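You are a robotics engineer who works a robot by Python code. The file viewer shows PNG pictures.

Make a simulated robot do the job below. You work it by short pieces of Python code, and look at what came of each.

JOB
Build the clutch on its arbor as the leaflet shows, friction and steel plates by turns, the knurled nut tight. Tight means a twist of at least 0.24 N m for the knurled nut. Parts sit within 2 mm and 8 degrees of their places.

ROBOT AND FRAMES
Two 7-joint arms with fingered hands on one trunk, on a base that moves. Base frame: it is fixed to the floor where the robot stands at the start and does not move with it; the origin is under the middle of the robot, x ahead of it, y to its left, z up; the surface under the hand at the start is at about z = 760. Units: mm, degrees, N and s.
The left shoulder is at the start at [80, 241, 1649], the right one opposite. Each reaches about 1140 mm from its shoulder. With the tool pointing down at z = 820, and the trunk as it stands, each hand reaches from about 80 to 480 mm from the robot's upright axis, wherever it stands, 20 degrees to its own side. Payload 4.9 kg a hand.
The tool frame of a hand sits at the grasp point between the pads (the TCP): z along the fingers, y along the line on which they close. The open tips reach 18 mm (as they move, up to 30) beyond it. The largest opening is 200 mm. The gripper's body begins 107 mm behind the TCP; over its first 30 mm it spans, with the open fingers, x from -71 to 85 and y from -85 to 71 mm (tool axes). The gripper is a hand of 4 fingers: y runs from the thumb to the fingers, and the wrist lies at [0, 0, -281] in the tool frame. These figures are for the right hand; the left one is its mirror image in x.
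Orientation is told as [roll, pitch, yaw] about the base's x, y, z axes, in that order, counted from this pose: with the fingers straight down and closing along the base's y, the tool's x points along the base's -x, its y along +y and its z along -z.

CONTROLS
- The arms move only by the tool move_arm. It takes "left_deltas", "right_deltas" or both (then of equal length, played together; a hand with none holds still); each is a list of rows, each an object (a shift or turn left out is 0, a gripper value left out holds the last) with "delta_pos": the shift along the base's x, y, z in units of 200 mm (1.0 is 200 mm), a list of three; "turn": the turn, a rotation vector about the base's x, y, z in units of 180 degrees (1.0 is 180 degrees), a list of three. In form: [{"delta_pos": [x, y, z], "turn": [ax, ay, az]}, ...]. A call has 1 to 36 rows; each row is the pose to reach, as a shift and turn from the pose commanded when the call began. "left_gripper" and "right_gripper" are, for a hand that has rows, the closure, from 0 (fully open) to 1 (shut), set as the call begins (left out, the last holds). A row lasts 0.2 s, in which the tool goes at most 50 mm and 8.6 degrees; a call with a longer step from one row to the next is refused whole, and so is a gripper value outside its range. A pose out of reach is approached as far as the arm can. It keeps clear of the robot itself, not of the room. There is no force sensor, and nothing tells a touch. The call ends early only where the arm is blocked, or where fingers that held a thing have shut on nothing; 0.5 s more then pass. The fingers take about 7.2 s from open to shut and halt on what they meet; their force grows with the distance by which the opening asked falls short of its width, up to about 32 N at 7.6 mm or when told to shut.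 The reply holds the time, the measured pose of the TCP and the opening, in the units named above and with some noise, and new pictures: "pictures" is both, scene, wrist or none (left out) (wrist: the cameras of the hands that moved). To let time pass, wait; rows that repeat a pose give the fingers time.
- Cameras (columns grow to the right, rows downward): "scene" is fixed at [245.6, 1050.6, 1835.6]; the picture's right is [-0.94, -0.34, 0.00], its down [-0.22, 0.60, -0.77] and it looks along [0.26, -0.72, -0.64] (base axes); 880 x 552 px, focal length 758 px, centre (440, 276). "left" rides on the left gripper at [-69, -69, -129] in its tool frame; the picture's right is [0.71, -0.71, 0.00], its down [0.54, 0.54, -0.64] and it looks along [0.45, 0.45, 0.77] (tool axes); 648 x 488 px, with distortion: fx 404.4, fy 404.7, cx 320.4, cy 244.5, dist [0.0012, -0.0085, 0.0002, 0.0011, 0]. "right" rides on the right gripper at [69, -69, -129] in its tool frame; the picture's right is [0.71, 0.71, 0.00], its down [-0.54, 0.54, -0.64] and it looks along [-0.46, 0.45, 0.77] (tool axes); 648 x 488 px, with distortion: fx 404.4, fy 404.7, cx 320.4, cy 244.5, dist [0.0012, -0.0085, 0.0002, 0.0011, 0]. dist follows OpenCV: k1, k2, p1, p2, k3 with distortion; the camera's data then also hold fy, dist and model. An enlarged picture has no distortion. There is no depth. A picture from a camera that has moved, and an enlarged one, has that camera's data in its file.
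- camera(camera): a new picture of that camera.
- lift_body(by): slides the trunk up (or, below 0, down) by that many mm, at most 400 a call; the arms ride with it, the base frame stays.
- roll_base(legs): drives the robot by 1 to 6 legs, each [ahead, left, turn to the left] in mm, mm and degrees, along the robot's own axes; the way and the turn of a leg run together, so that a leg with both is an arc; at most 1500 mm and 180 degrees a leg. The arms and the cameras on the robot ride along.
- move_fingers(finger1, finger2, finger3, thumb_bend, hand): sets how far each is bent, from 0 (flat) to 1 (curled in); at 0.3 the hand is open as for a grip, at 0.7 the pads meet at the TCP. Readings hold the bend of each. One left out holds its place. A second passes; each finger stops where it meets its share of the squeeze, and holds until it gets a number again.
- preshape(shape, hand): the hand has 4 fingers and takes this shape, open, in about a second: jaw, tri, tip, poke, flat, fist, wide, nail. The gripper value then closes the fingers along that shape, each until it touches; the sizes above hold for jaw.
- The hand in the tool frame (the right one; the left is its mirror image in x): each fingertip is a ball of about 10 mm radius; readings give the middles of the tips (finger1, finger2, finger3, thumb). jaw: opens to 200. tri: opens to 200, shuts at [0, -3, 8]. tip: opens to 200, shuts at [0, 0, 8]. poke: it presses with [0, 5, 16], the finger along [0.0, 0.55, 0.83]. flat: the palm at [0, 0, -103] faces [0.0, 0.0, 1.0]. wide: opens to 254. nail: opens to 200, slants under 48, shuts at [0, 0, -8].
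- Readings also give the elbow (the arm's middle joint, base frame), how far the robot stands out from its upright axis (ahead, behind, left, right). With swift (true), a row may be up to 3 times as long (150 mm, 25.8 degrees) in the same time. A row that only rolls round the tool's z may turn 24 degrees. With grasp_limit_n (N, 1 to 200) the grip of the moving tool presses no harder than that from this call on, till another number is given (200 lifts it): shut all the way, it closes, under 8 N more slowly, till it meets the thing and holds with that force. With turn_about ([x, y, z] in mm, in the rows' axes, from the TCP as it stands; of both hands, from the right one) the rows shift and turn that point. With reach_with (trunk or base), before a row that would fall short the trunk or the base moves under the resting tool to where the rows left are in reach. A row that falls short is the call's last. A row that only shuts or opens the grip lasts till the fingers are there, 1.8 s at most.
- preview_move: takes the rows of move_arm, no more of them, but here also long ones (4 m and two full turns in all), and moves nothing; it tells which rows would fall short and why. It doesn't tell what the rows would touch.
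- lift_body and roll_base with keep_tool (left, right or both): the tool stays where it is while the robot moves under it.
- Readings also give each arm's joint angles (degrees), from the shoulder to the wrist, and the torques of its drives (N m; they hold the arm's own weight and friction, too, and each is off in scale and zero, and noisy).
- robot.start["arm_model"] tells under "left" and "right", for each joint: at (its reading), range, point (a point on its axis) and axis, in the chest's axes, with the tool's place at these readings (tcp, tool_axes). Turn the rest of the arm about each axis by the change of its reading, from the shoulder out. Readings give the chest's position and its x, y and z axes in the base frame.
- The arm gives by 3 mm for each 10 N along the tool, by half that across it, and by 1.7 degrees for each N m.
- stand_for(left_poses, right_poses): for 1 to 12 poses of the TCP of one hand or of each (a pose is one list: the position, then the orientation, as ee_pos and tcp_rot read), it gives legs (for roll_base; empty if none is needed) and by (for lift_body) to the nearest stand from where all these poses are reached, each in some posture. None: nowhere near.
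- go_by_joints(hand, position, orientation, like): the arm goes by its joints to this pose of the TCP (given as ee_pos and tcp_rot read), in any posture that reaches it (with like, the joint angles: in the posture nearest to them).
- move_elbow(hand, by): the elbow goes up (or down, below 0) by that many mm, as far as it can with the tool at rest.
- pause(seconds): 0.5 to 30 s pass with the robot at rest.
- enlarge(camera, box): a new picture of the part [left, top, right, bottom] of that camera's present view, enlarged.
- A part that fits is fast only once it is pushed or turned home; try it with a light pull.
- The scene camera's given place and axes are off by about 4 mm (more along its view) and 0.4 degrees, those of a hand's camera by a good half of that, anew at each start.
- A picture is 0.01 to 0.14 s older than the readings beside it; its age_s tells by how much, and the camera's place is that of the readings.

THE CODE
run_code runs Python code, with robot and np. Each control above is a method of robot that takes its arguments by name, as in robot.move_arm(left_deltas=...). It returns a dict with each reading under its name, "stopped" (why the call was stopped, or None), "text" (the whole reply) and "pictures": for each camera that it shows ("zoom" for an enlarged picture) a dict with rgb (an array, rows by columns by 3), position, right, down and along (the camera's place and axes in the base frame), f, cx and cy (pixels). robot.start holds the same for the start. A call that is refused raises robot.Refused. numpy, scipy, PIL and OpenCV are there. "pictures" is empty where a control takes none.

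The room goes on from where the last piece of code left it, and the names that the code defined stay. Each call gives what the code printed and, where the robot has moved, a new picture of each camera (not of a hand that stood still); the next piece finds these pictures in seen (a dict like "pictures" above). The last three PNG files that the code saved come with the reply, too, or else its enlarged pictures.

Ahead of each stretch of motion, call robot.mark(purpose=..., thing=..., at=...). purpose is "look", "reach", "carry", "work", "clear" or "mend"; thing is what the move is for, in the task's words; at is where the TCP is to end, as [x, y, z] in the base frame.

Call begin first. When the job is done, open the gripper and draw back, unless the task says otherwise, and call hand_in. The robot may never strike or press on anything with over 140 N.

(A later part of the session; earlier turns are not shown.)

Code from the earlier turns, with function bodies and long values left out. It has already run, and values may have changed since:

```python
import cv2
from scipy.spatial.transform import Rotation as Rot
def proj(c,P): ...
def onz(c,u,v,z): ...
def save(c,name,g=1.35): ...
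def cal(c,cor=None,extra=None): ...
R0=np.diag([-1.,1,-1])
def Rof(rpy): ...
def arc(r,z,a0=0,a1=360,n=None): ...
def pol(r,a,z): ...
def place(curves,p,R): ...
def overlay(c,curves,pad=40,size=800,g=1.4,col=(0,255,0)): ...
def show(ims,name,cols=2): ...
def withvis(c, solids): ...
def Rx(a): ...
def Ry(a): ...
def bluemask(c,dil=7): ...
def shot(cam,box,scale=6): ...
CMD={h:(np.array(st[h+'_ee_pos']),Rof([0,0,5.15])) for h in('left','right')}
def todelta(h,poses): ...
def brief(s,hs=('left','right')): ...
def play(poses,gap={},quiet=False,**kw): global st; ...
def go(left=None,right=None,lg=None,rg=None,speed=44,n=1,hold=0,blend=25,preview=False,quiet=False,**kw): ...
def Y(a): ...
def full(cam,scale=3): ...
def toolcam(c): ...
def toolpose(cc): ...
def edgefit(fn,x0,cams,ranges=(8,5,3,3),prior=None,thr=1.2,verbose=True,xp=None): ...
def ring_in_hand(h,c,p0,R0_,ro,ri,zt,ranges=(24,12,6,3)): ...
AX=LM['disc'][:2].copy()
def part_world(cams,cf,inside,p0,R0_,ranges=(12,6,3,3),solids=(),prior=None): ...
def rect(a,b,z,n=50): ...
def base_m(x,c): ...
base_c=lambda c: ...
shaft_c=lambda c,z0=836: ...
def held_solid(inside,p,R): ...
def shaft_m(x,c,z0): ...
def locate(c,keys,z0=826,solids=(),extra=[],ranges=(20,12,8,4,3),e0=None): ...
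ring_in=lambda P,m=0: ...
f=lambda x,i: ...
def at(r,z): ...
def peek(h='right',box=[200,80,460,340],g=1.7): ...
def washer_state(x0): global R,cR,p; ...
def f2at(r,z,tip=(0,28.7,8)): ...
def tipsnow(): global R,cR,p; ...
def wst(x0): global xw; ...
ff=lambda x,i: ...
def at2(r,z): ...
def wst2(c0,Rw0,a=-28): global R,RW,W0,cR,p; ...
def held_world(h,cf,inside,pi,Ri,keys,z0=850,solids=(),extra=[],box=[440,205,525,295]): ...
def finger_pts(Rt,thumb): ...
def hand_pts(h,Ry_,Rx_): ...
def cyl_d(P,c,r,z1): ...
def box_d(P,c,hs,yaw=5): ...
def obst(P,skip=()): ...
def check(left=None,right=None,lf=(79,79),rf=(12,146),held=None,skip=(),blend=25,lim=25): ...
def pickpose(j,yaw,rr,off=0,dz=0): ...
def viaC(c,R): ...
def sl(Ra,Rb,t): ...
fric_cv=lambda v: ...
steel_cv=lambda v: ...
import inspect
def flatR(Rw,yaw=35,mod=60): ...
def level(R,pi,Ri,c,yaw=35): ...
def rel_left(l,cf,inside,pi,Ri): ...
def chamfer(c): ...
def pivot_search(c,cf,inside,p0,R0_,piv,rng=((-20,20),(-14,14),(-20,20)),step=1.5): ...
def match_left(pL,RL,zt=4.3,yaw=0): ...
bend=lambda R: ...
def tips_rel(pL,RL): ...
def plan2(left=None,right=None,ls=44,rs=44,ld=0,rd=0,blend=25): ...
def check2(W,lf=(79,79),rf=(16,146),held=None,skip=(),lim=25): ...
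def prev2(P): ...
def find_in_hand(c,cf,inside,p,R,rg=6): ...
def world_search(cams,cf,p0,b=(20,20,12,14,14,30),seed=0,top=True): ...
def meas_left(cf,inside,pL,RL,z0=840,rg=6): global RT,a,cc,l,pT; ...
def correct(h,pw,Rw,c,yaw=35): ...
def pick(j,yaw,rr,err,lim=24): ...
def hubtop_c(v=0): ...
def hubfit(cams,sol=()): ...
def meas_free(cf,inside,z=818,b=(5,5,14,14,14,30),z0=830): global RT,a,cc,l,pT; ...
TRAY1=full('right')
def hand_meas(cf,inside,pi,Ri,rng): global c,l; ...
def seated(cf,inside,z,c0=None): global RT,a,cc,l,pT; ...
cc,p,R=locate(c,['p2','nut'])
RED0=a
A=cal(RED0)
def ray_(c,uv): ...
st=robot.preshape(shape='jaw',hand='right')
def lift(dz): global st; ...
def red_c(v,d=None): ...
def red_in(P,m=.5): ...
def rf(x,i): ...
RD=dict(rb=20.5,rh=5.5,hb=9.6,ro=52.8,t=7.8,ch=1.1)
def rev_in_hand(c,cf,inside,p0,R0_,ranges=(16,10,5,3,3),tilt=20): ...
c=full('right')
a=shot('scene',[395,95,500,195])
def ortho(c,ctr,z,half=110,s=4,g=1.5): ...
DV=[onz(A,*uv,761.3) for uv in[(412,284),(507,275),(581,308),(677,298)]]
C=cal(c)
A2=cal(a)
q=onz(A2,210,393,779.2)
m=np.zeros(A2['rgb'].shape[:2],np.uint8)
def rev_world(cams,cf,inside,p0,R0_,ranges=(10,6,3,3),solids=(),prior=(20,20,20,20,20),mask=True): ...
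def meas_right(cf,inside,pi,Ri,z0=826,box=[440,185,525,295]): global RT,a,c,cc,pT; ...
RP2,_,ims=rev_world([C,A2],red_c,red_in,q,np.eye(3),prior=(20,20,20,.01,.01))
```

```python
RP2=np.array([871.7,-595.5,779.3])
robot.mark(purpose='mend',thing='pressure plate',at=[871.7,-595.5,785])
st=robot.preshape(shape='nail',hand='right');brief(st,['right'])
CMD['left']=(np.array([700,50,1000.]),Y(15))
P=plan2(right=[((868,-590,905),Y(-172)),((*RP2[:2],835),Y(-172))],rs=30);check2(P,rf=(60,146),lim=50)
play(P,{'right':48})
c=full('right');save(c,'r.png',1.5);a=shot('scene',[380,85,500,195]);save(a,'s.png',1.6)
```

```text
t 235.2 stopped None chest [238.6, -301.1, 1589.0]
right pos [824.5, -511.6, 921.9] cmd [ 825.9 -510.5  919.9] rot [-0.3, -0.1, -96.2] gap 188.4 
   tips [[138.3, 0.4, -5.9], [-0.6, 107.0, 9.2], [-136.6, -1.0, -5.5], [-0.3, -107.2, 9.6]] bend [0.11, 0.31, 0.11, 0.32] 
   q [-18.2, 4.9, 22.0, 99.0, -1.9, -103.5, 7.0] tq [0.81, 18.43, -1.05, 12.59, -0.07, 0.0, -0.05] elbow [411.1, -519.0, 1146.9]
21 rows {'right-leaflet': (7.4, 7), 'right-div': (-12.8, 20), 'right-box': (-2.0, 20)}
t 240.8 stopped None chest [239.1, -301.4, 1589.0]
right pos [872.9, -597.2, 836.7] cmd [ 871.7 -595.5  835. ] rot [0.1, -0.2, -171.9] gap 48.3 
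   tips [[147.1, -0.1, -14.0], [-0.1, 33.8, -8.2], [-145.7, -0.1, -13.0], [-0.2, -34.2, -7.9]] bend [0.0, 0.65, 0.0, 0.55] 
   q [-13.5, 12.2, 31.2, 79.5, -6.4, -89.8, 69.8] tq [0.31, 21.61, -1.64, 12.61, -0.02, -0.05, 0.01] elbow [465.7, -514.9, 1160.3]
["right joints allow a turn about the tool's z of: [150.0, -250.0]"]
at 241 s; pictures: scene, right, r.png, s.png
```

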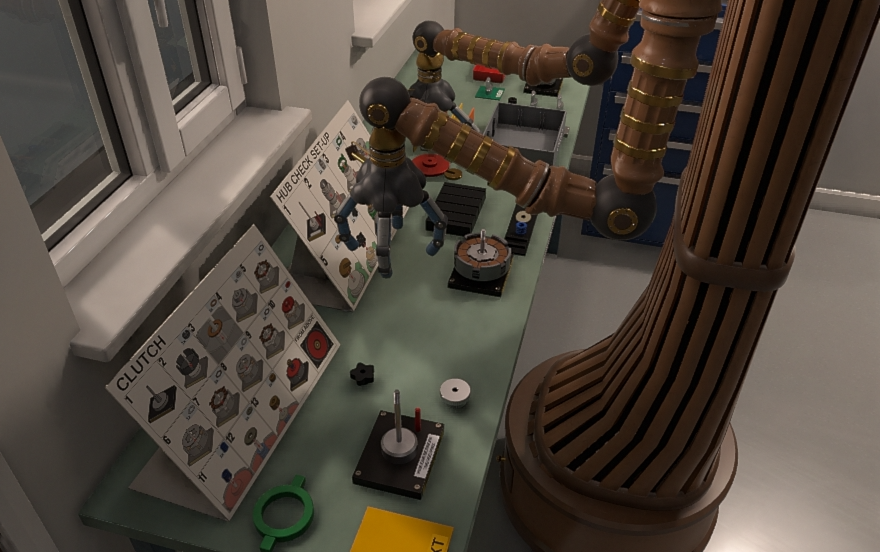

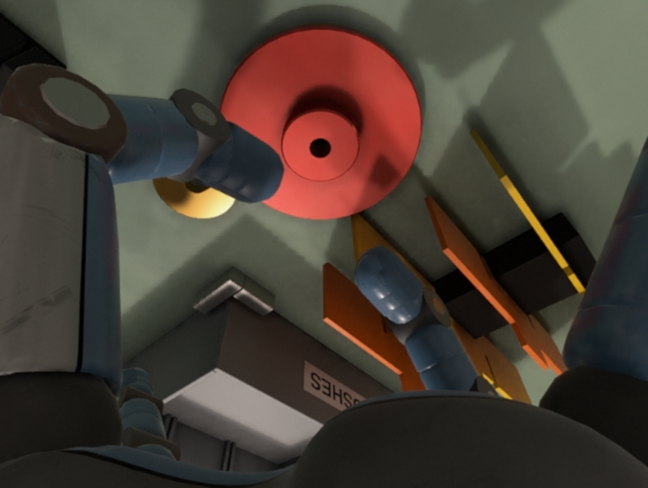

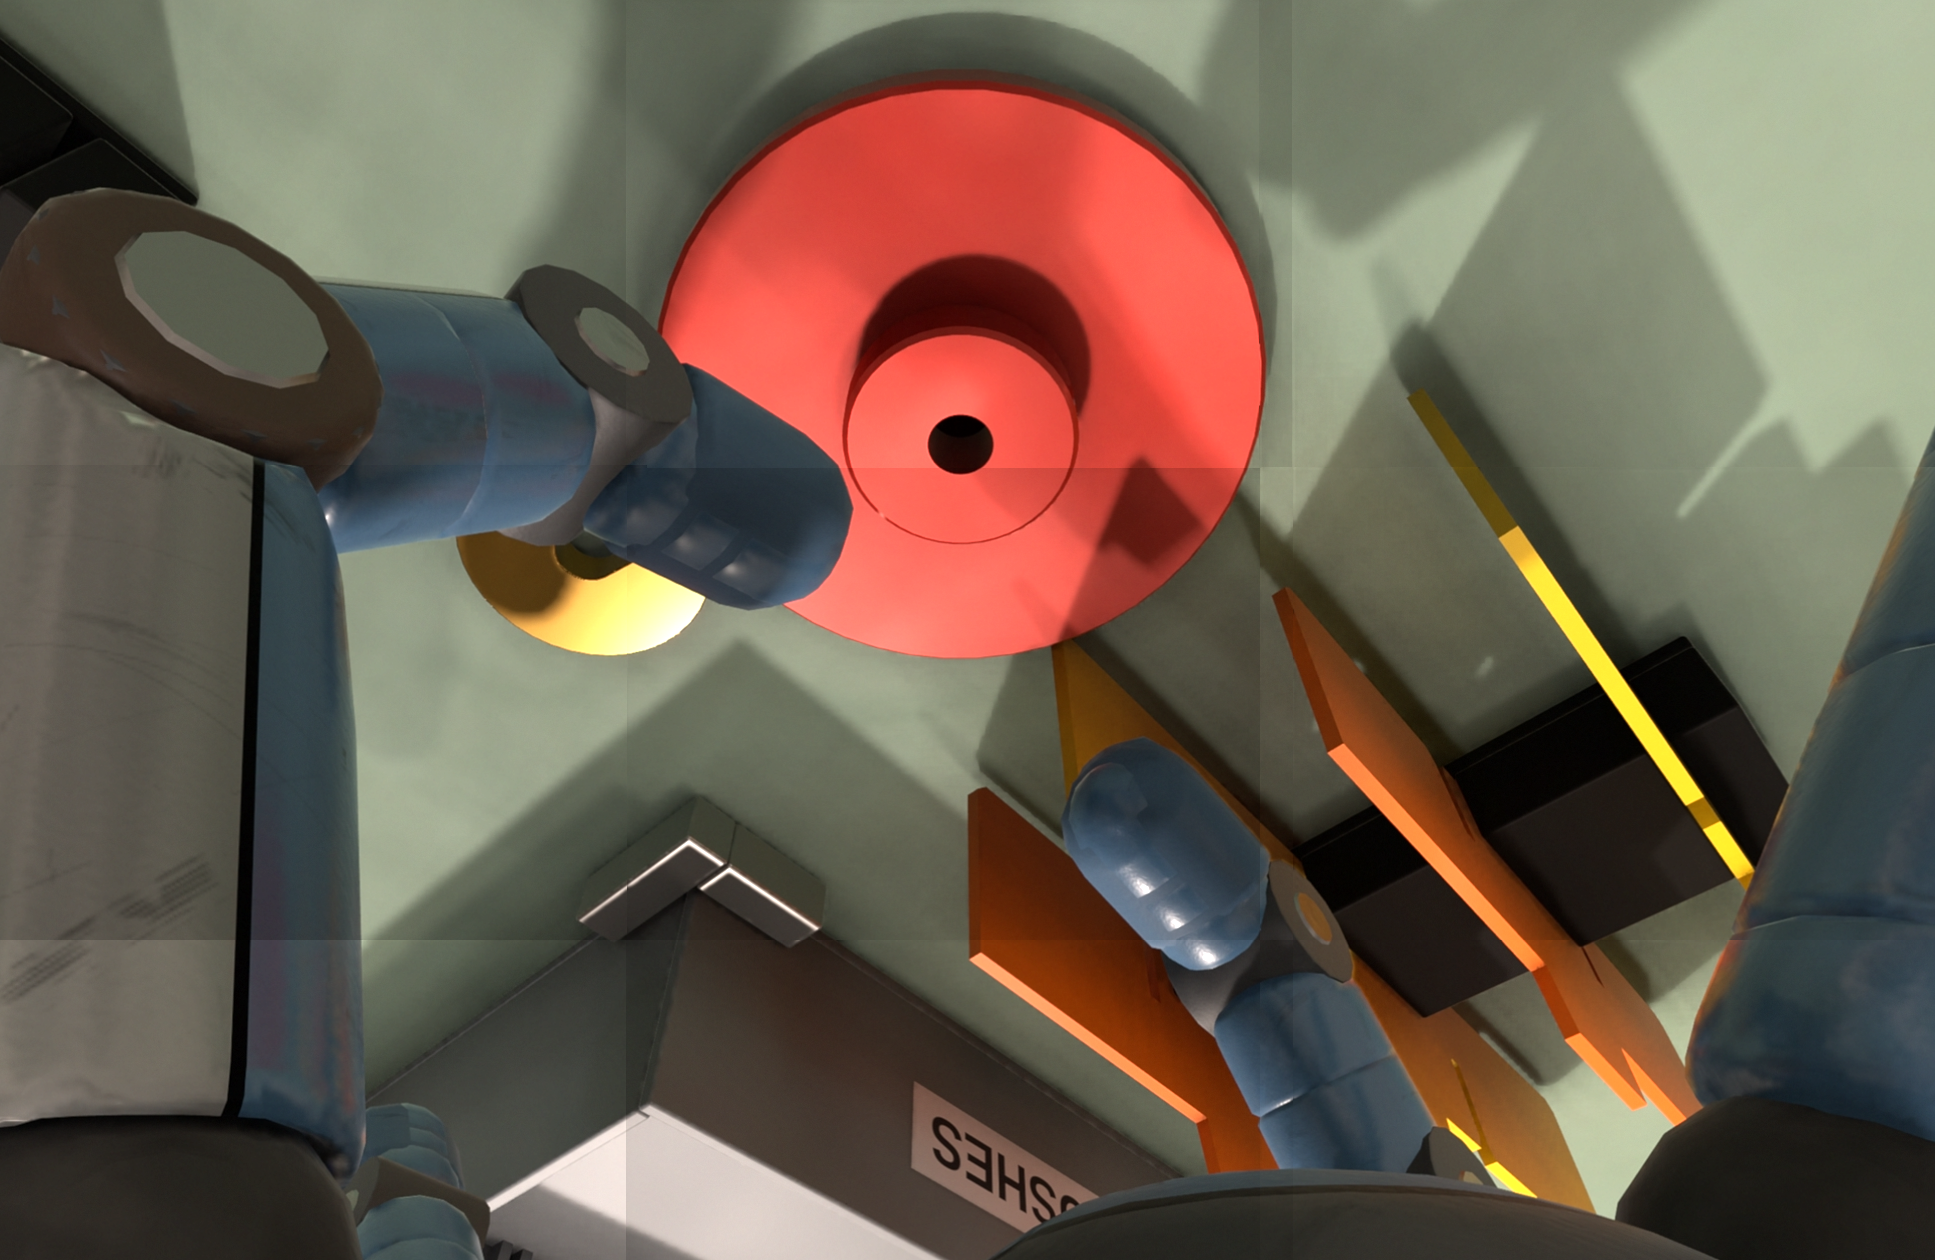

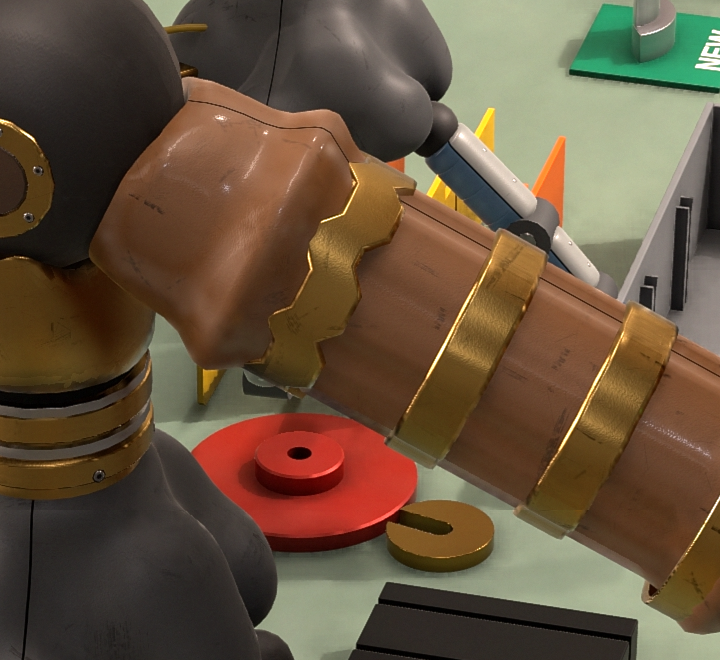

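```python
t=toolcam(c)
for uv,xx in[((612,340),10),((222,290),12),((1312,917),10)]:
    d=ray_(t,uv);print(t['position']+d*(xx-t['position'][0])/d[0])
pr_,Rr_,im=rev_in_hand(c,red_c,red_in,[0,0,57],R0.T,ranges=(24,16,10,5,3,3),tilt=.05);show([im],'a.png',1)
C=cal(c);pT,RT=toolpose(C);print(pT,pT+RT@pr_)
for nm,uv,z in[('or1 bot',(1283,592),762),('or1 top',(1335,748),809),('y2 bot',(1060,643),762),('y1 top',(1512,533),809),('box',(695,893),768)]:
    q=onz(C,*uv,z);print(nm,q,'tool',RT.T@(q-pT))
d=ray_(C,(645,1105));q=onz(C,695,893,768);print(C['position']+d*(q[0]-C['position'][0])/d[0])
```

```text
[ 10.   -59.18 -15.87]
[ 12.   -82.11 -50.98]
[ 10.    59.39 -16.29]
in hand [-0.45 -0.35 58.84] tilt [-0.01 -0.06]
[ 871.95 -596.32  836.49] [ 871.44 -596.09  777.64]
or1 bot [ 899.52 -667.09  762.  ] tool [17.33 73.89 74.55]
or1 top [ 898.49 -667.61  809.  ] tool [16.22 74.31 27.55]
y2 bot [ 856.48 -650.56  762.  ] tool [-22.95  51.44  74.54]
y1 top [ 938.55 -644.39  809.  ] tool [59.15 56.98 27.52]
box [ 746.68 -655.49  768.  ] tool [-132.35   40.83   68.58]
[ 746.68 -654.75  826.68]
at 241 s; pictures: a.png
```

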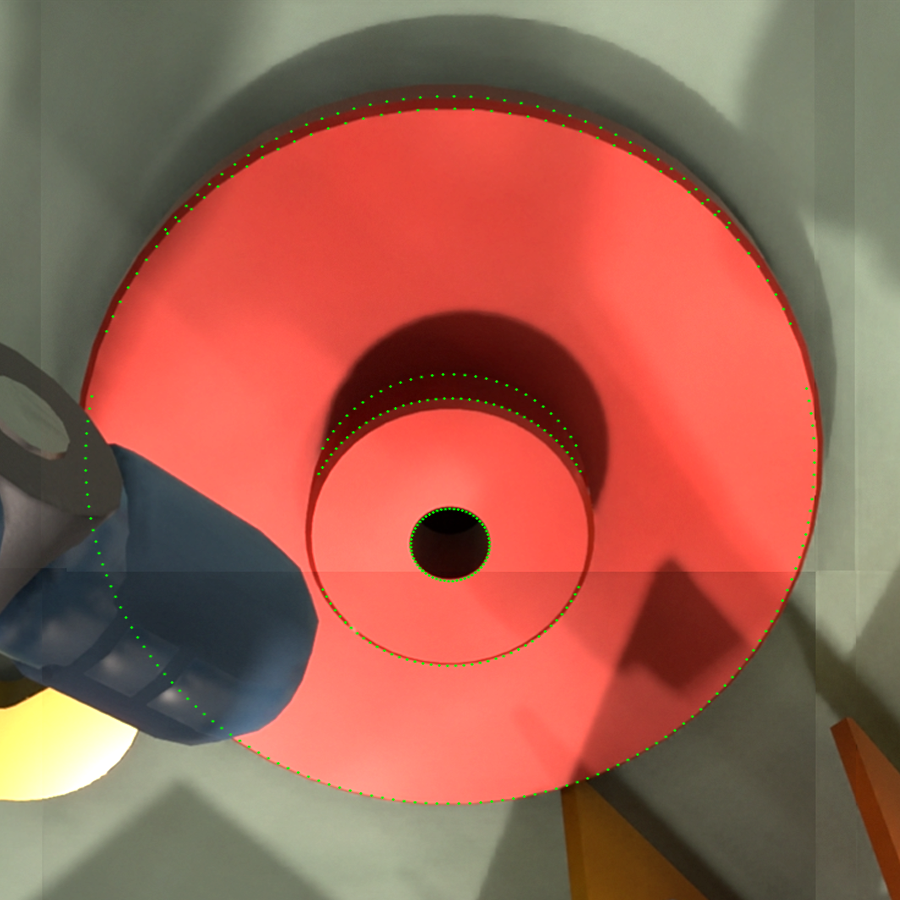

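```python
p,R=CMD['right'];t=p+R@(pr_*[1,1,0]+[0,0,66.0])
go(right=[(t+[0,0,42],Y(-175)),(t,Y(-175))],speed=14,blend=8)
c=full('right');pr_,Rr_,im=rev_in_hand(c,red_c,red_in,[0,0,-6],R0.T,ranges=(30,20,10,5,3,3),tilt=.05);show([im],'a.png',1);a=shot('scene',[400,135,470,185]);save(a,'s.png',1.6)
```

```text
t 242.3 stopped None chest [238.8, -301.3, 1589.0]
right pos [870.3, -596.7, 769.7] cmd [ 871.2  -595.21  769.  ] rot [0.0, 0.1, -174.6] gap 48.5 
   tips [[147.1, -0.1, -14.0], [0.7, 33.5, -7.5], [-145.7, -0.1, -13.0], [0.1, -33.1, -8.2]] bend [0.0, 0.65, 0.0, 0.55] 
   q [-12.0, 13.8, 31.7, 68.3, -7.3, -80.0, 72.2] tq [0.28, 21.37, -2.05, 11.06, -0.01, 0.08, 0.05] elbow [478.7, -515.4, 1161.6]
["right joints allow a turn about the tool's z of: [140.0, -250.0]"]
in hand [ 0.62  0.74 -7.04] tilt [ 0.09 -0.04]
at 242 s; pictures: scene, right, a.png, s.png
```

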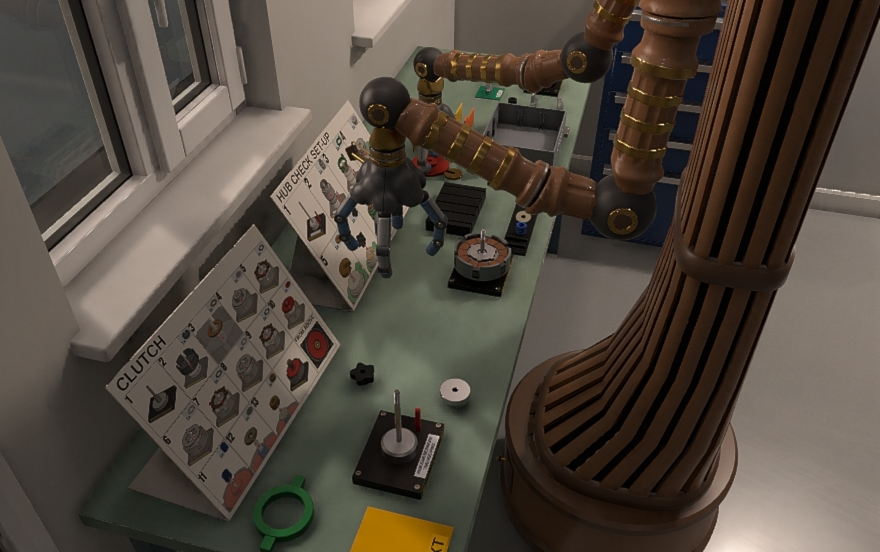

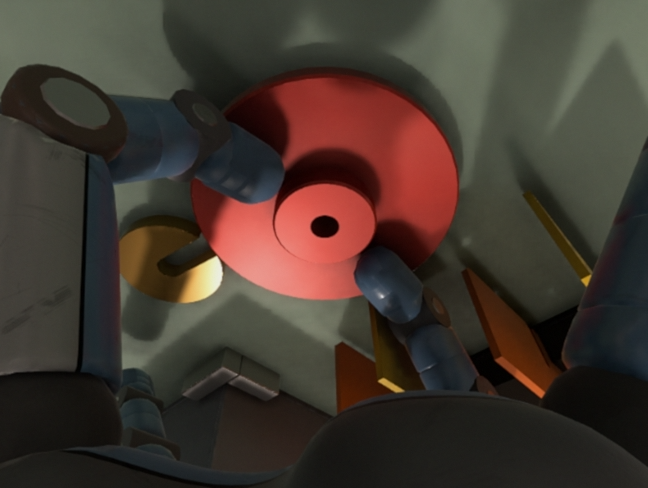

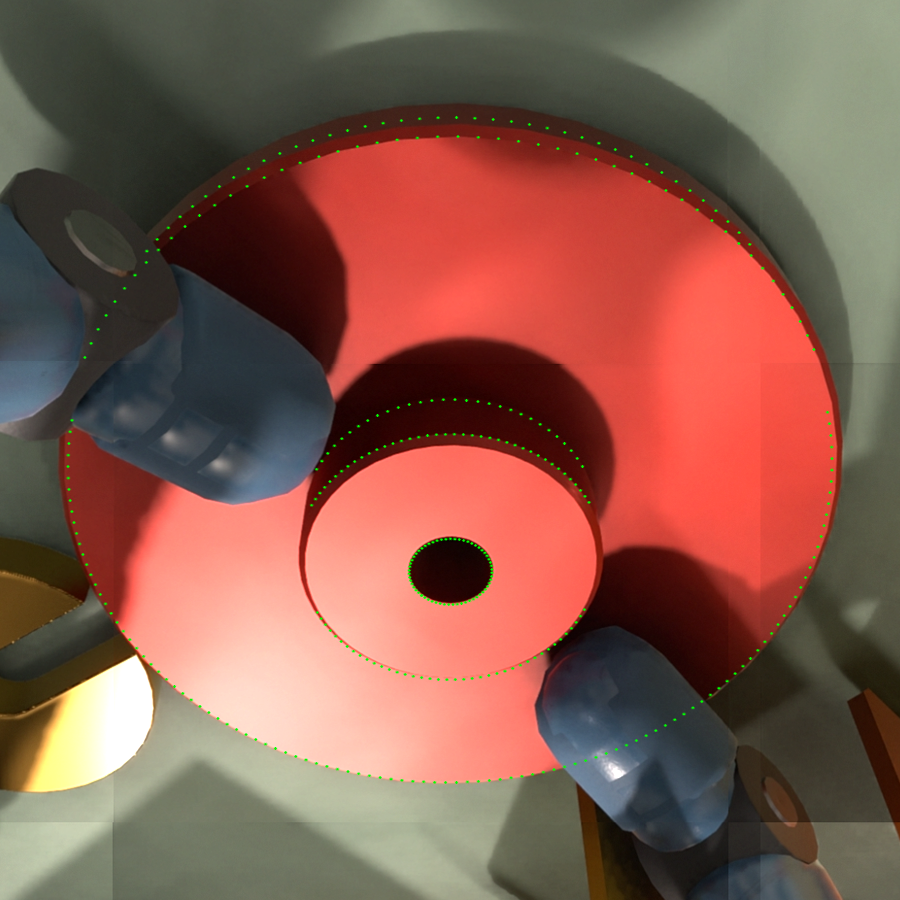

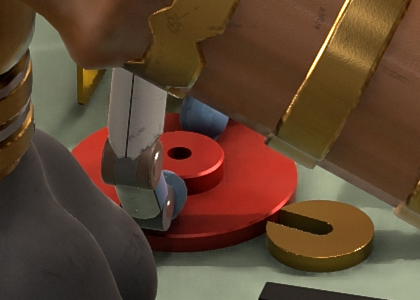

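```python
def red_c(v,d=None):
    d=d or RD;ch=d.get('ch',.8)
    return [arc(d['rb']-ch,0,0,360,90),arc(d['rb'],-ch,v-60,v+60,40),arc(d['rh'],0,0,360,60),arc(d['rb'],-d['hb'],v-50,v+50,20),arc(d['ro']-ch*.3,-d['hb']-ch*.7,v+110,v+250,70),arc(d['ro']-ch,-d['hb'],v-70,v+70,60),arc(d['ro'],-d['hb']-ch,v-105,v+105,90),arc(d['ro'],-d['hb']-d['t'],v-35,v+35,40)]
t=toolcam(c);t['mask']=bluemask(t,15);Rq=R0.T;vv=(t['position']-[0,0,-10])@Rq;vv=np.degrees(np.arctan2(vv[1],vv[0]))
f=lambda x,i:place(red_c(vv,dict(rb=x[3],rh=x[4],hb=x[5],ro=53,t=x[6],ch=x[7])),x[:3],Rq)
x=edgefit(f,[1.2,0,-10.5,20.5,5.5,10,7.8,1.1],[t],ranges=(8,6,4,3,3));show([overlay(t,f(x,0),size=1000)],'b.png',1)
RD=dict(rb=x[3],rh=x[4],hb=x[5],ro=53,t=x[6],ch=x[7]);pr_,Rr_=x[:3],Rq
p,R=CMD['right'];go(right=[(p+R@[.7*pr_[0],0,0.7],R)],rg=0,n=1,hold=5,grasp_limit_n=6)
c=full('right');pr_,Rr_,im=rev_in_hand(c,red_c,red_in,pr_,Rr_,ranges=(12,8,5,3,3));show([im],'a.png',1)
```

```text
fit [ 0.4   1.04 -6.16 19.41  5.57 10.14  4.67  0.  ] n [412] med 0.24
t 244.7 stopped None chest [238.6, -301.3, 1589.0]
right pos [869.9, -596.2, 769.3] cmd [ 871.48 -595.19  768.3 ] rot [0.1, 0.0, -174.6] gap 36.8 
   tips [[127.1, -0.2, 1.4], [0.0, 26.7, -8.0], [-120.9, -0.7, 1.3], [0.2, -27.7, -9.3]] bend [0.17, 0.69, 0.22, 0.57] 
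   q [-12.1, 13.8, 31.6, 68.2, -7.3, -80.0, 72.3] tq [0.82, 22.59, -1.97, 10.73, -0.04, 0.18, -0.1] elbow [478.7, -515.4, 1161.6]
["right joints allow a turn about the tool's z of: [140.0, -250.0]"]
in hand [ 0.45  1.1  -6.66] tilt [-0.1  -0.01]
at 245 s; pictures: scene, right, b.png, a.png
```

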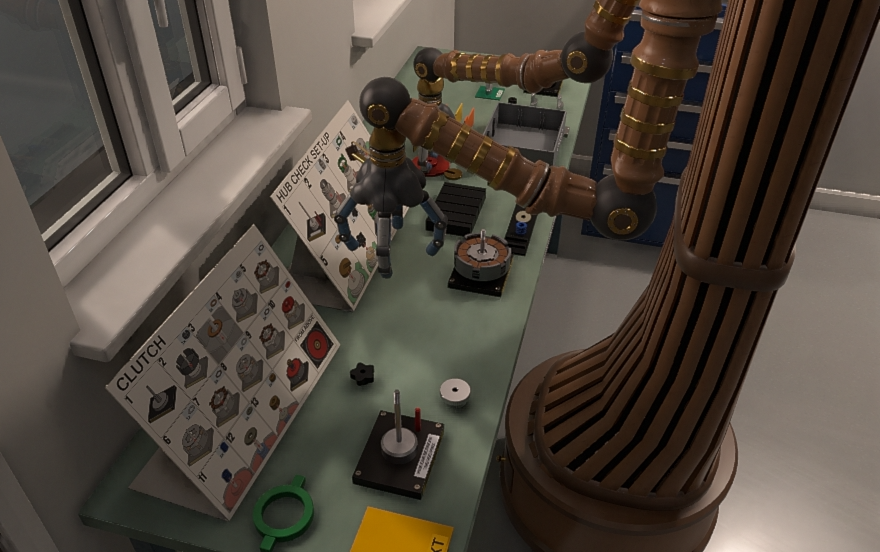

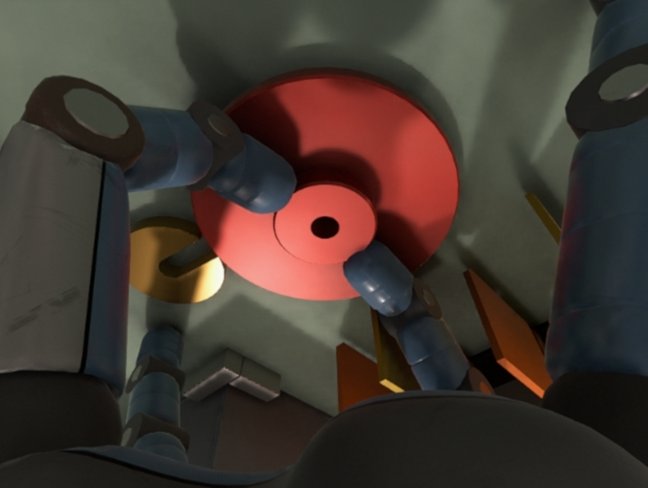

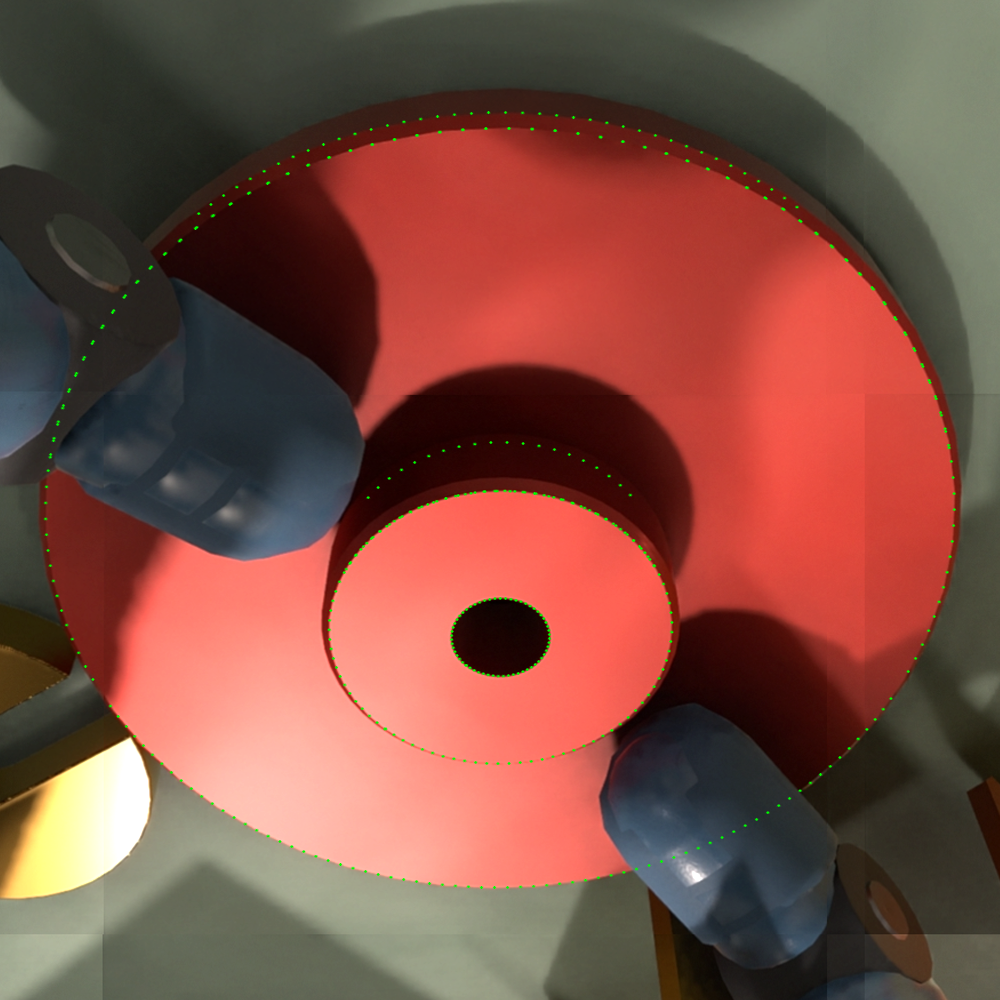

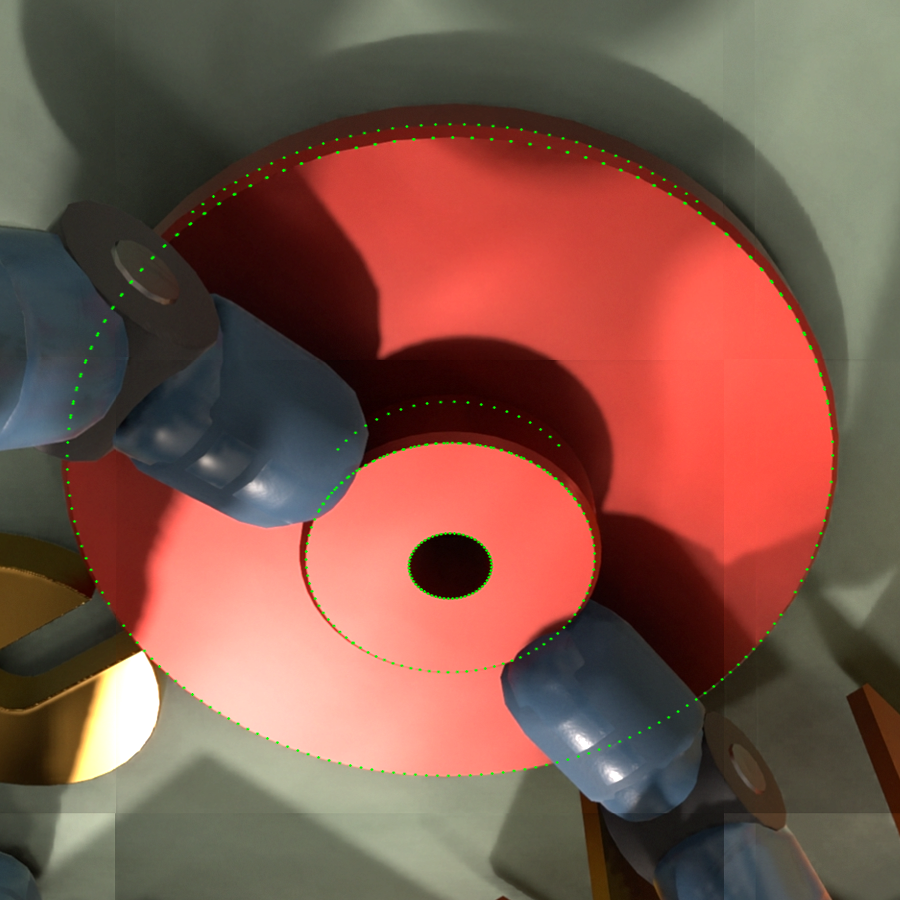

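```python
RD=dict(rb=20.05,rh=5.47,hb=10,ro=53,t=8,ch=1.0)
def red_c(v,d=None):
    d=d or RD;ch=d['ch']
    return [arc(d['rb']-ch,0,0,360,90),arc(d['rh'],0,0,360,60),arc(d['ro']-ch,-d['hb'],0,360,160)]
pr_,Rr_,im=rev_in_hand(c,red_c,red_in,[1.5,0,-9],Rr_,ranges=(8,5,3,3))
p,R=CMD['right'];go(right=[(p+[0,2,13],R)],speed=5)
c=full('right');pr_,Rr_,im2=rev_in_hand(c,red_c,red_in,pr_,Rr_,ranges=(30,20,10,5,3,3));show([im,im2],'a.png');a=shot('scene',[400,135,470,185]);save(a,'s.png',1.6)
```

```text
in hand [ 1.7  -0.2  -9.01] tilt [-0.07 -0.03]
t 245.8 stopped None chest [238.5, -302.4, 1590.4]
right pos [870.7, -593.5, 782.3] cmd [ 871.48 -593.19  781.3 ] rot [0.1, 0.1, -174.6] gap 36.5 
   tips [[124.4, 0.2, 3.1], [0.0, 25.7, -9.3], [-115.6, 0.0, 5.7], [0.2, -27.7, -9.3]] bend [0.19, 0.69, 0.26, 0.57] 
   q [-12.7, 13.2, 31.4, 70.7, -6.9, -81.9, 72.7] tq [1.11, 24.51, -1.53, 12.38, -0.08, -0.02, -0.07] elbow [472.6, -513.8, 1163.1]
["right joints allow a turn about the tool's z of: [140.0, -250.0]"]
in hand [ 1.75 -0.25 -8.88] tilt [ 1.51 -0.06]
at 246 s; pictures: scene, right, a.png, s.png
```

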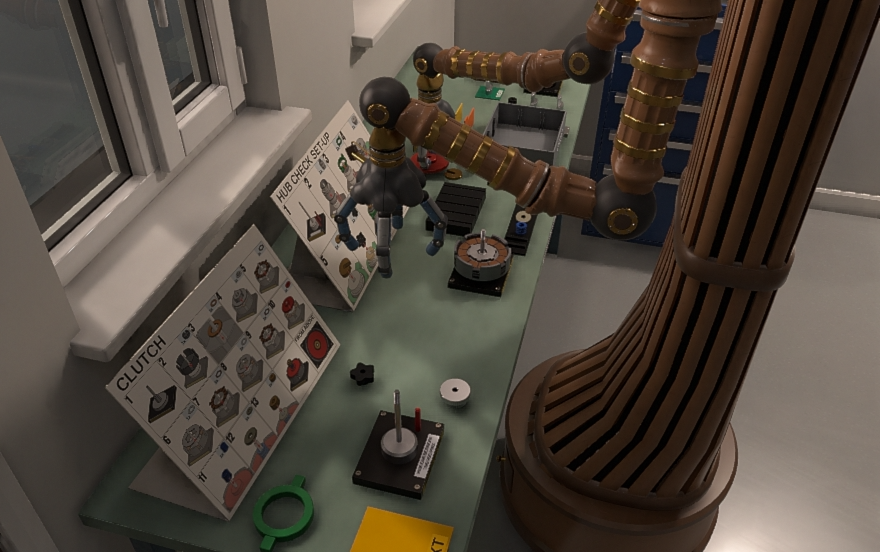

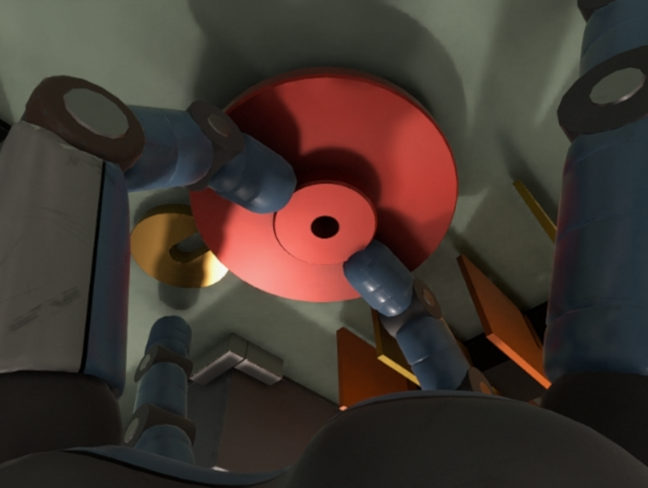

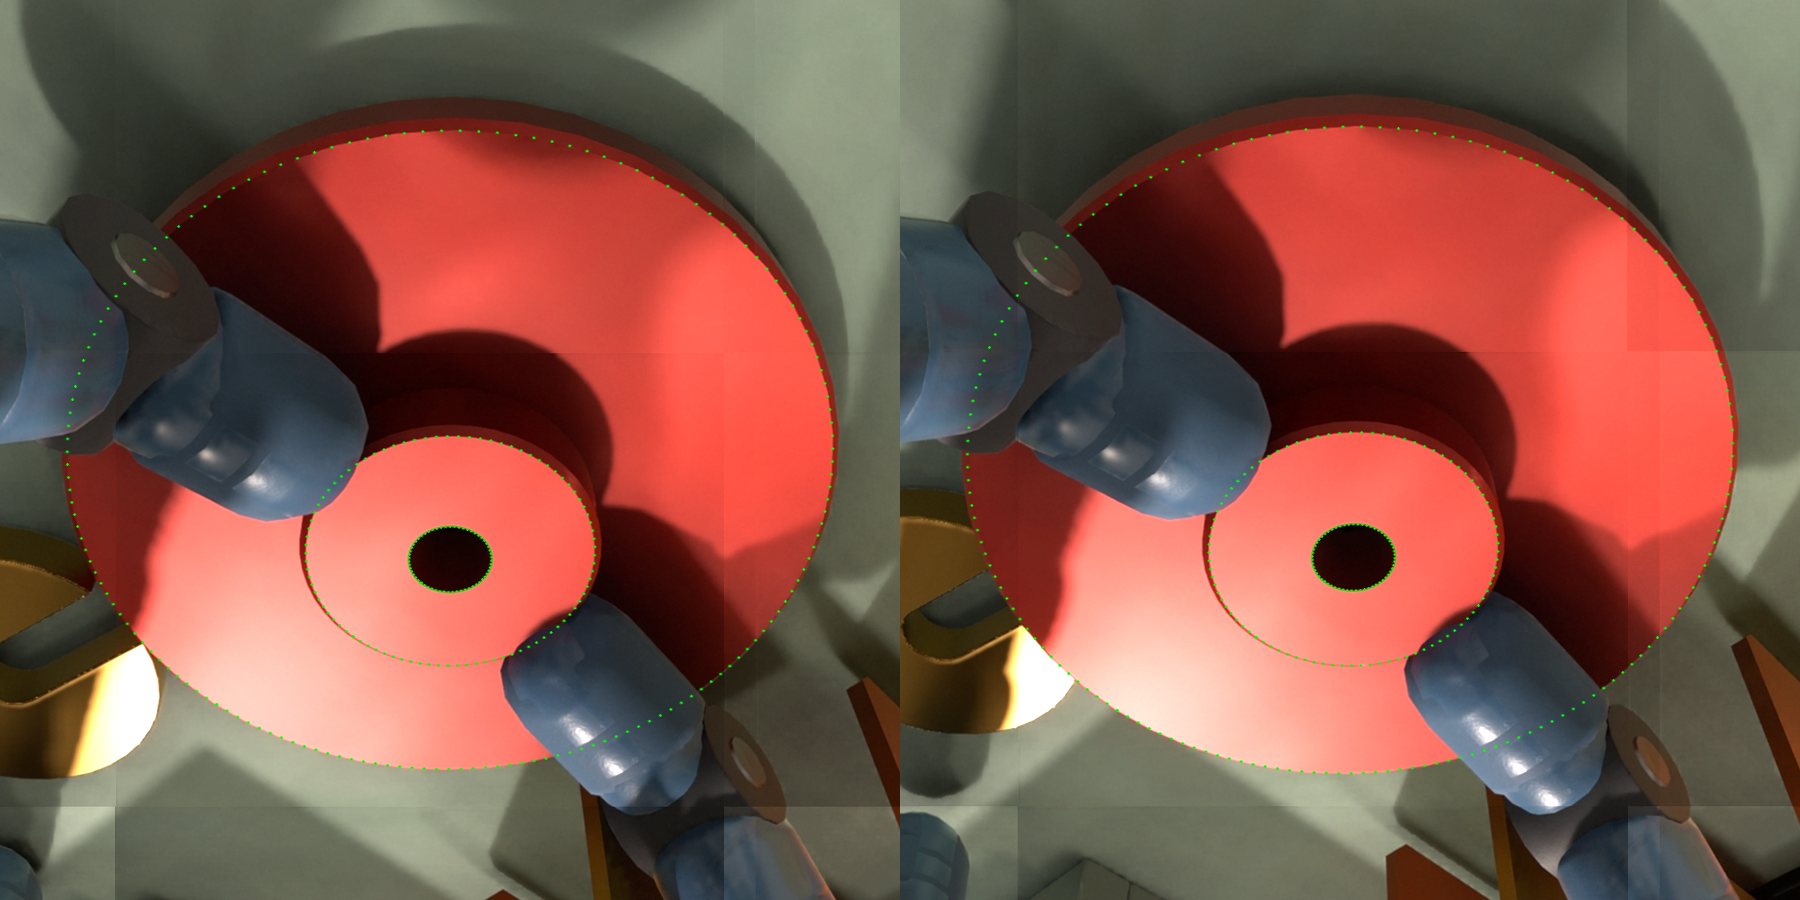

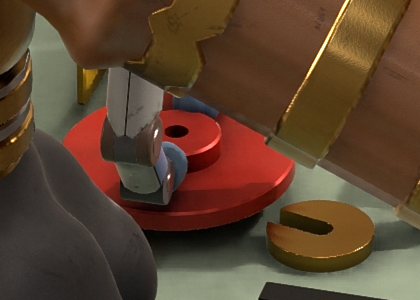

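```python
redpts=np.array([pol(53,a,z) for a in range(0,360,20) for z in(1,12)]+[[0,0,9]])
robot.mark(purpose='carry',thing='pressure plate',at=[float(AX[0]),float(AX[1]),830])
P=plan2(right=[((862,-562,812),Y(-175)),((800,-520,824),Y(-175)),((715,-430,824),Y(-170))],rs=26,blend=30);check2(P,lf=(72,72),rf=(27,120),held=('right',redpts),lim=40,skip=('div','box'))
play(P)
c=full('right');pr_,Rr_,im2=rev_in_hand(c,red_c,red_in,pr_,Rr_,ranges=(40,30,20,10,5,3,3));show([im2],'a.png',1)
```

```text
12 rows {'right-table': (7.7, 0), 'held-table': (13.7, 0), 'right-leaflet': (14.3, 8), 'right-rack': (14.4, 5), 'held-rack': (20.2, 5), 'right-wash': (29.1, 11)}
t 248.7 stopped None chest [237.7, -301.5, 1590.4]
right pos [713.9, -431.7, 824.4] cmd [ 715. -430.  824.] rot [0.2, 0.2, -169.9] gap 36.5 
   tips [[124.4, 0.2, 3.1], [0.0, 25.7, -9.3], [-115.6, 0.0, 5.7], [0.2, -27.7, -9.3]] bend [0.19, 0.69, 0.26, 0.57] 
   q [-29.2, -8.8, 15.8, 99.3, 2.0, -90.4, 98.6] tq [0.82, 12.8, 0.73, 13.45, -0.04, 0.01, -0.04] elbow [315.1, -562.2, 1139.9]
["right joints allow a turn about the tool's z of: [70.0, -300.0]"]
in hand [ 1.74 -0.27 -8.81] tilt [ 2.18 -0.19]
at 249 s; pictures: scene, right, a.png
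```

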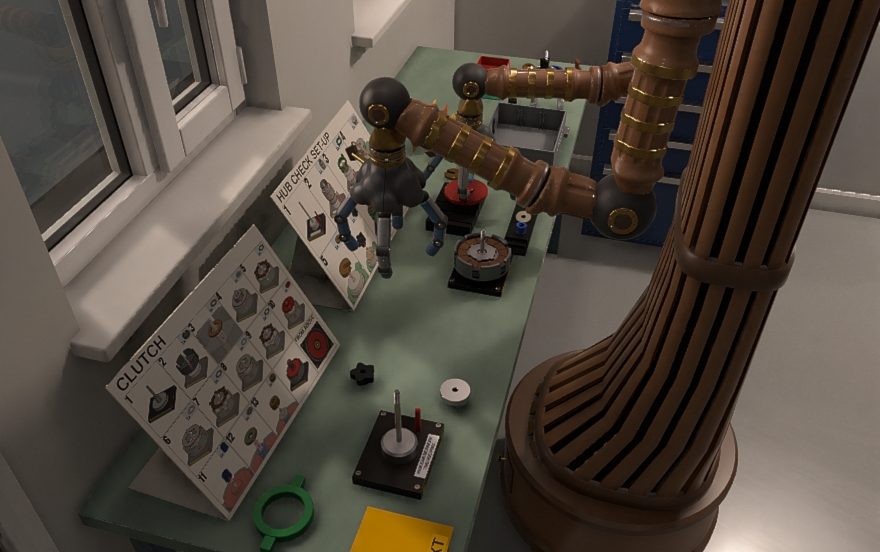

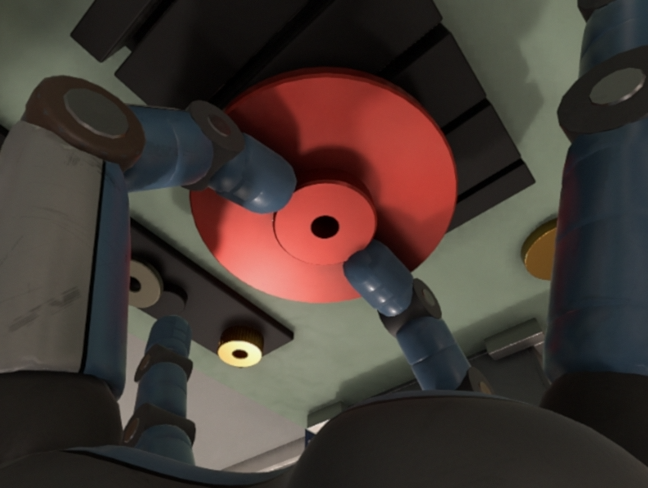

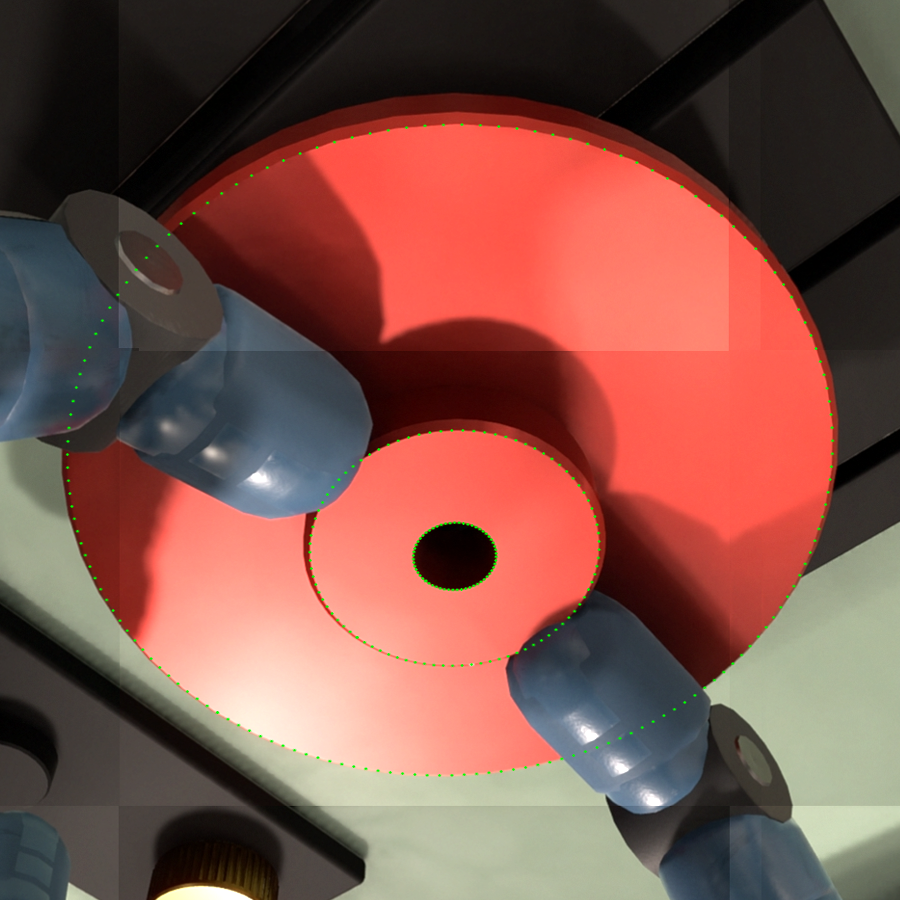

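```python
def upright(R,pi,Ri,c):
    n=(R@Ri)[:,2];n=n*np.sign(n[2]);ax=np.cross(n,[0,0,1]);Rn=Rot.from_rotvec(ax/max(np.linalg.norm(ax),1e-9)*np.arccos(min(n[2],1))).as_matrix()@R
    return np.array(c,float)-Rn@pi,Rn
t=upright(Y(-140),pr_,Rr_,(*AX,905))
P=plan2(right=[((690,-385,880),Y(-162)),((645,-300,907),Y(-150)),(t[0]+[4,-8,9],t[1]),t],rs=28,blend=25);check2(P,lf=(72,72),rf=(27,122),held=('right',redpts),lim=40)
k=robot.preview_move(right_deltas=todelta('right',P['right']))['text'];print(k)
```

```text
13 rows {'right-rack': (20.8, 0), 'right-wash': (33.9, 0), 'right-shaft': (6.0, 10), 'held-shaft': (6.1, 12)}
every row is in reach
right fingertips at the last pose, as now bent (base frame): [[697.0, -135.0, 899.0], [619.0, -235.0, 907.0], [514.0, -289.0, 887.0], [584.0, -193.0, 907.0]]
at 249 s; pictures: scene
```

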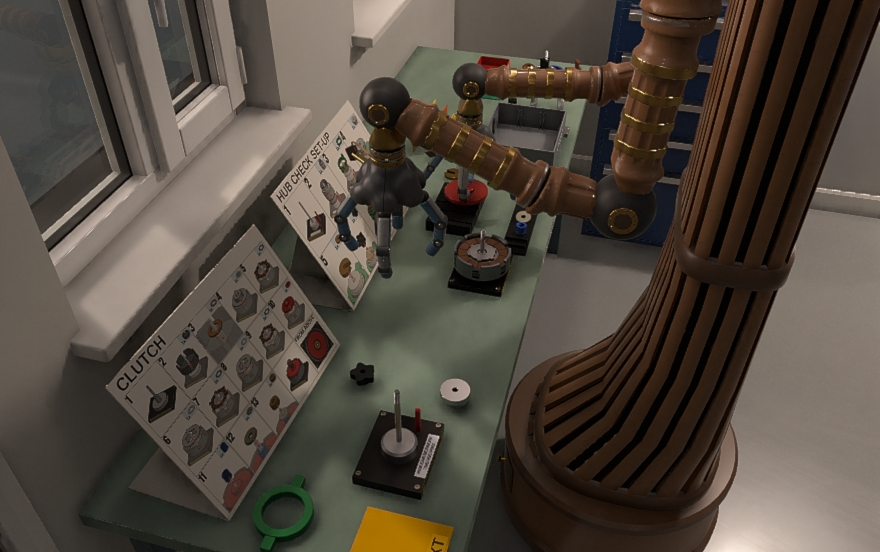

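```python
play(P)
pr_,Rr_,pw_,Rw_=meas_right(red_c,red_in,pr_,Rr_);save(a,'s.png',1.6);save(c,'r.png',1.6)
```

```text
t 251.7 stopped None chest [237.7, -302.0, 1589.2]
right pos [601.9, -214.3, 899.8] cmd [ 602.97 -213.14  896.13] rot [-0.3, 2.2, -140.0] gap 36.5 
   tips [[124.4, 0.2, 3.1], [0.0, 25.7, -9.3], [-115.6, 0.0, 5.7], [0.2, -27.7, -9.3]] bend [0.19, 0.69, 0.26, 0.57] 
   q [-44.9, -6.4, -0.5, 107.8, -0.4, -99.0, 100.5] tq [1.01, 13.44, -0.12, 13.36, -0.04, 0.22, -0.07] elbow [331.6, -541.9, 1144.2]
["right joints allow a turn about the tool's z of: [70.0, -270.0]"]
in hand [  2.5   -1.05 -10.21] tilt [3.18 0.22]
fit [-0.    0.   -0.01 -0.72 -1.19 -1.8 ] n [277] med 0.65
right at [ 601.01 -215.09  899.06] [  -0.25    2.19 -140.  ] err [-1.96 -1.95  2.93]
by hand cam [ -1.91  -0.91 909.36]
world [ 601.87 -212.39  909.54] off axis [-2.02 -0.34] tilt [0.93 0.74]
world [ 601.65 -212.47  909.54] off axis [-2.24 -0.42] tilt [1.06 0.3 ]
at 252 s; pictures: scene, right, a.png, s.png, r.png
```

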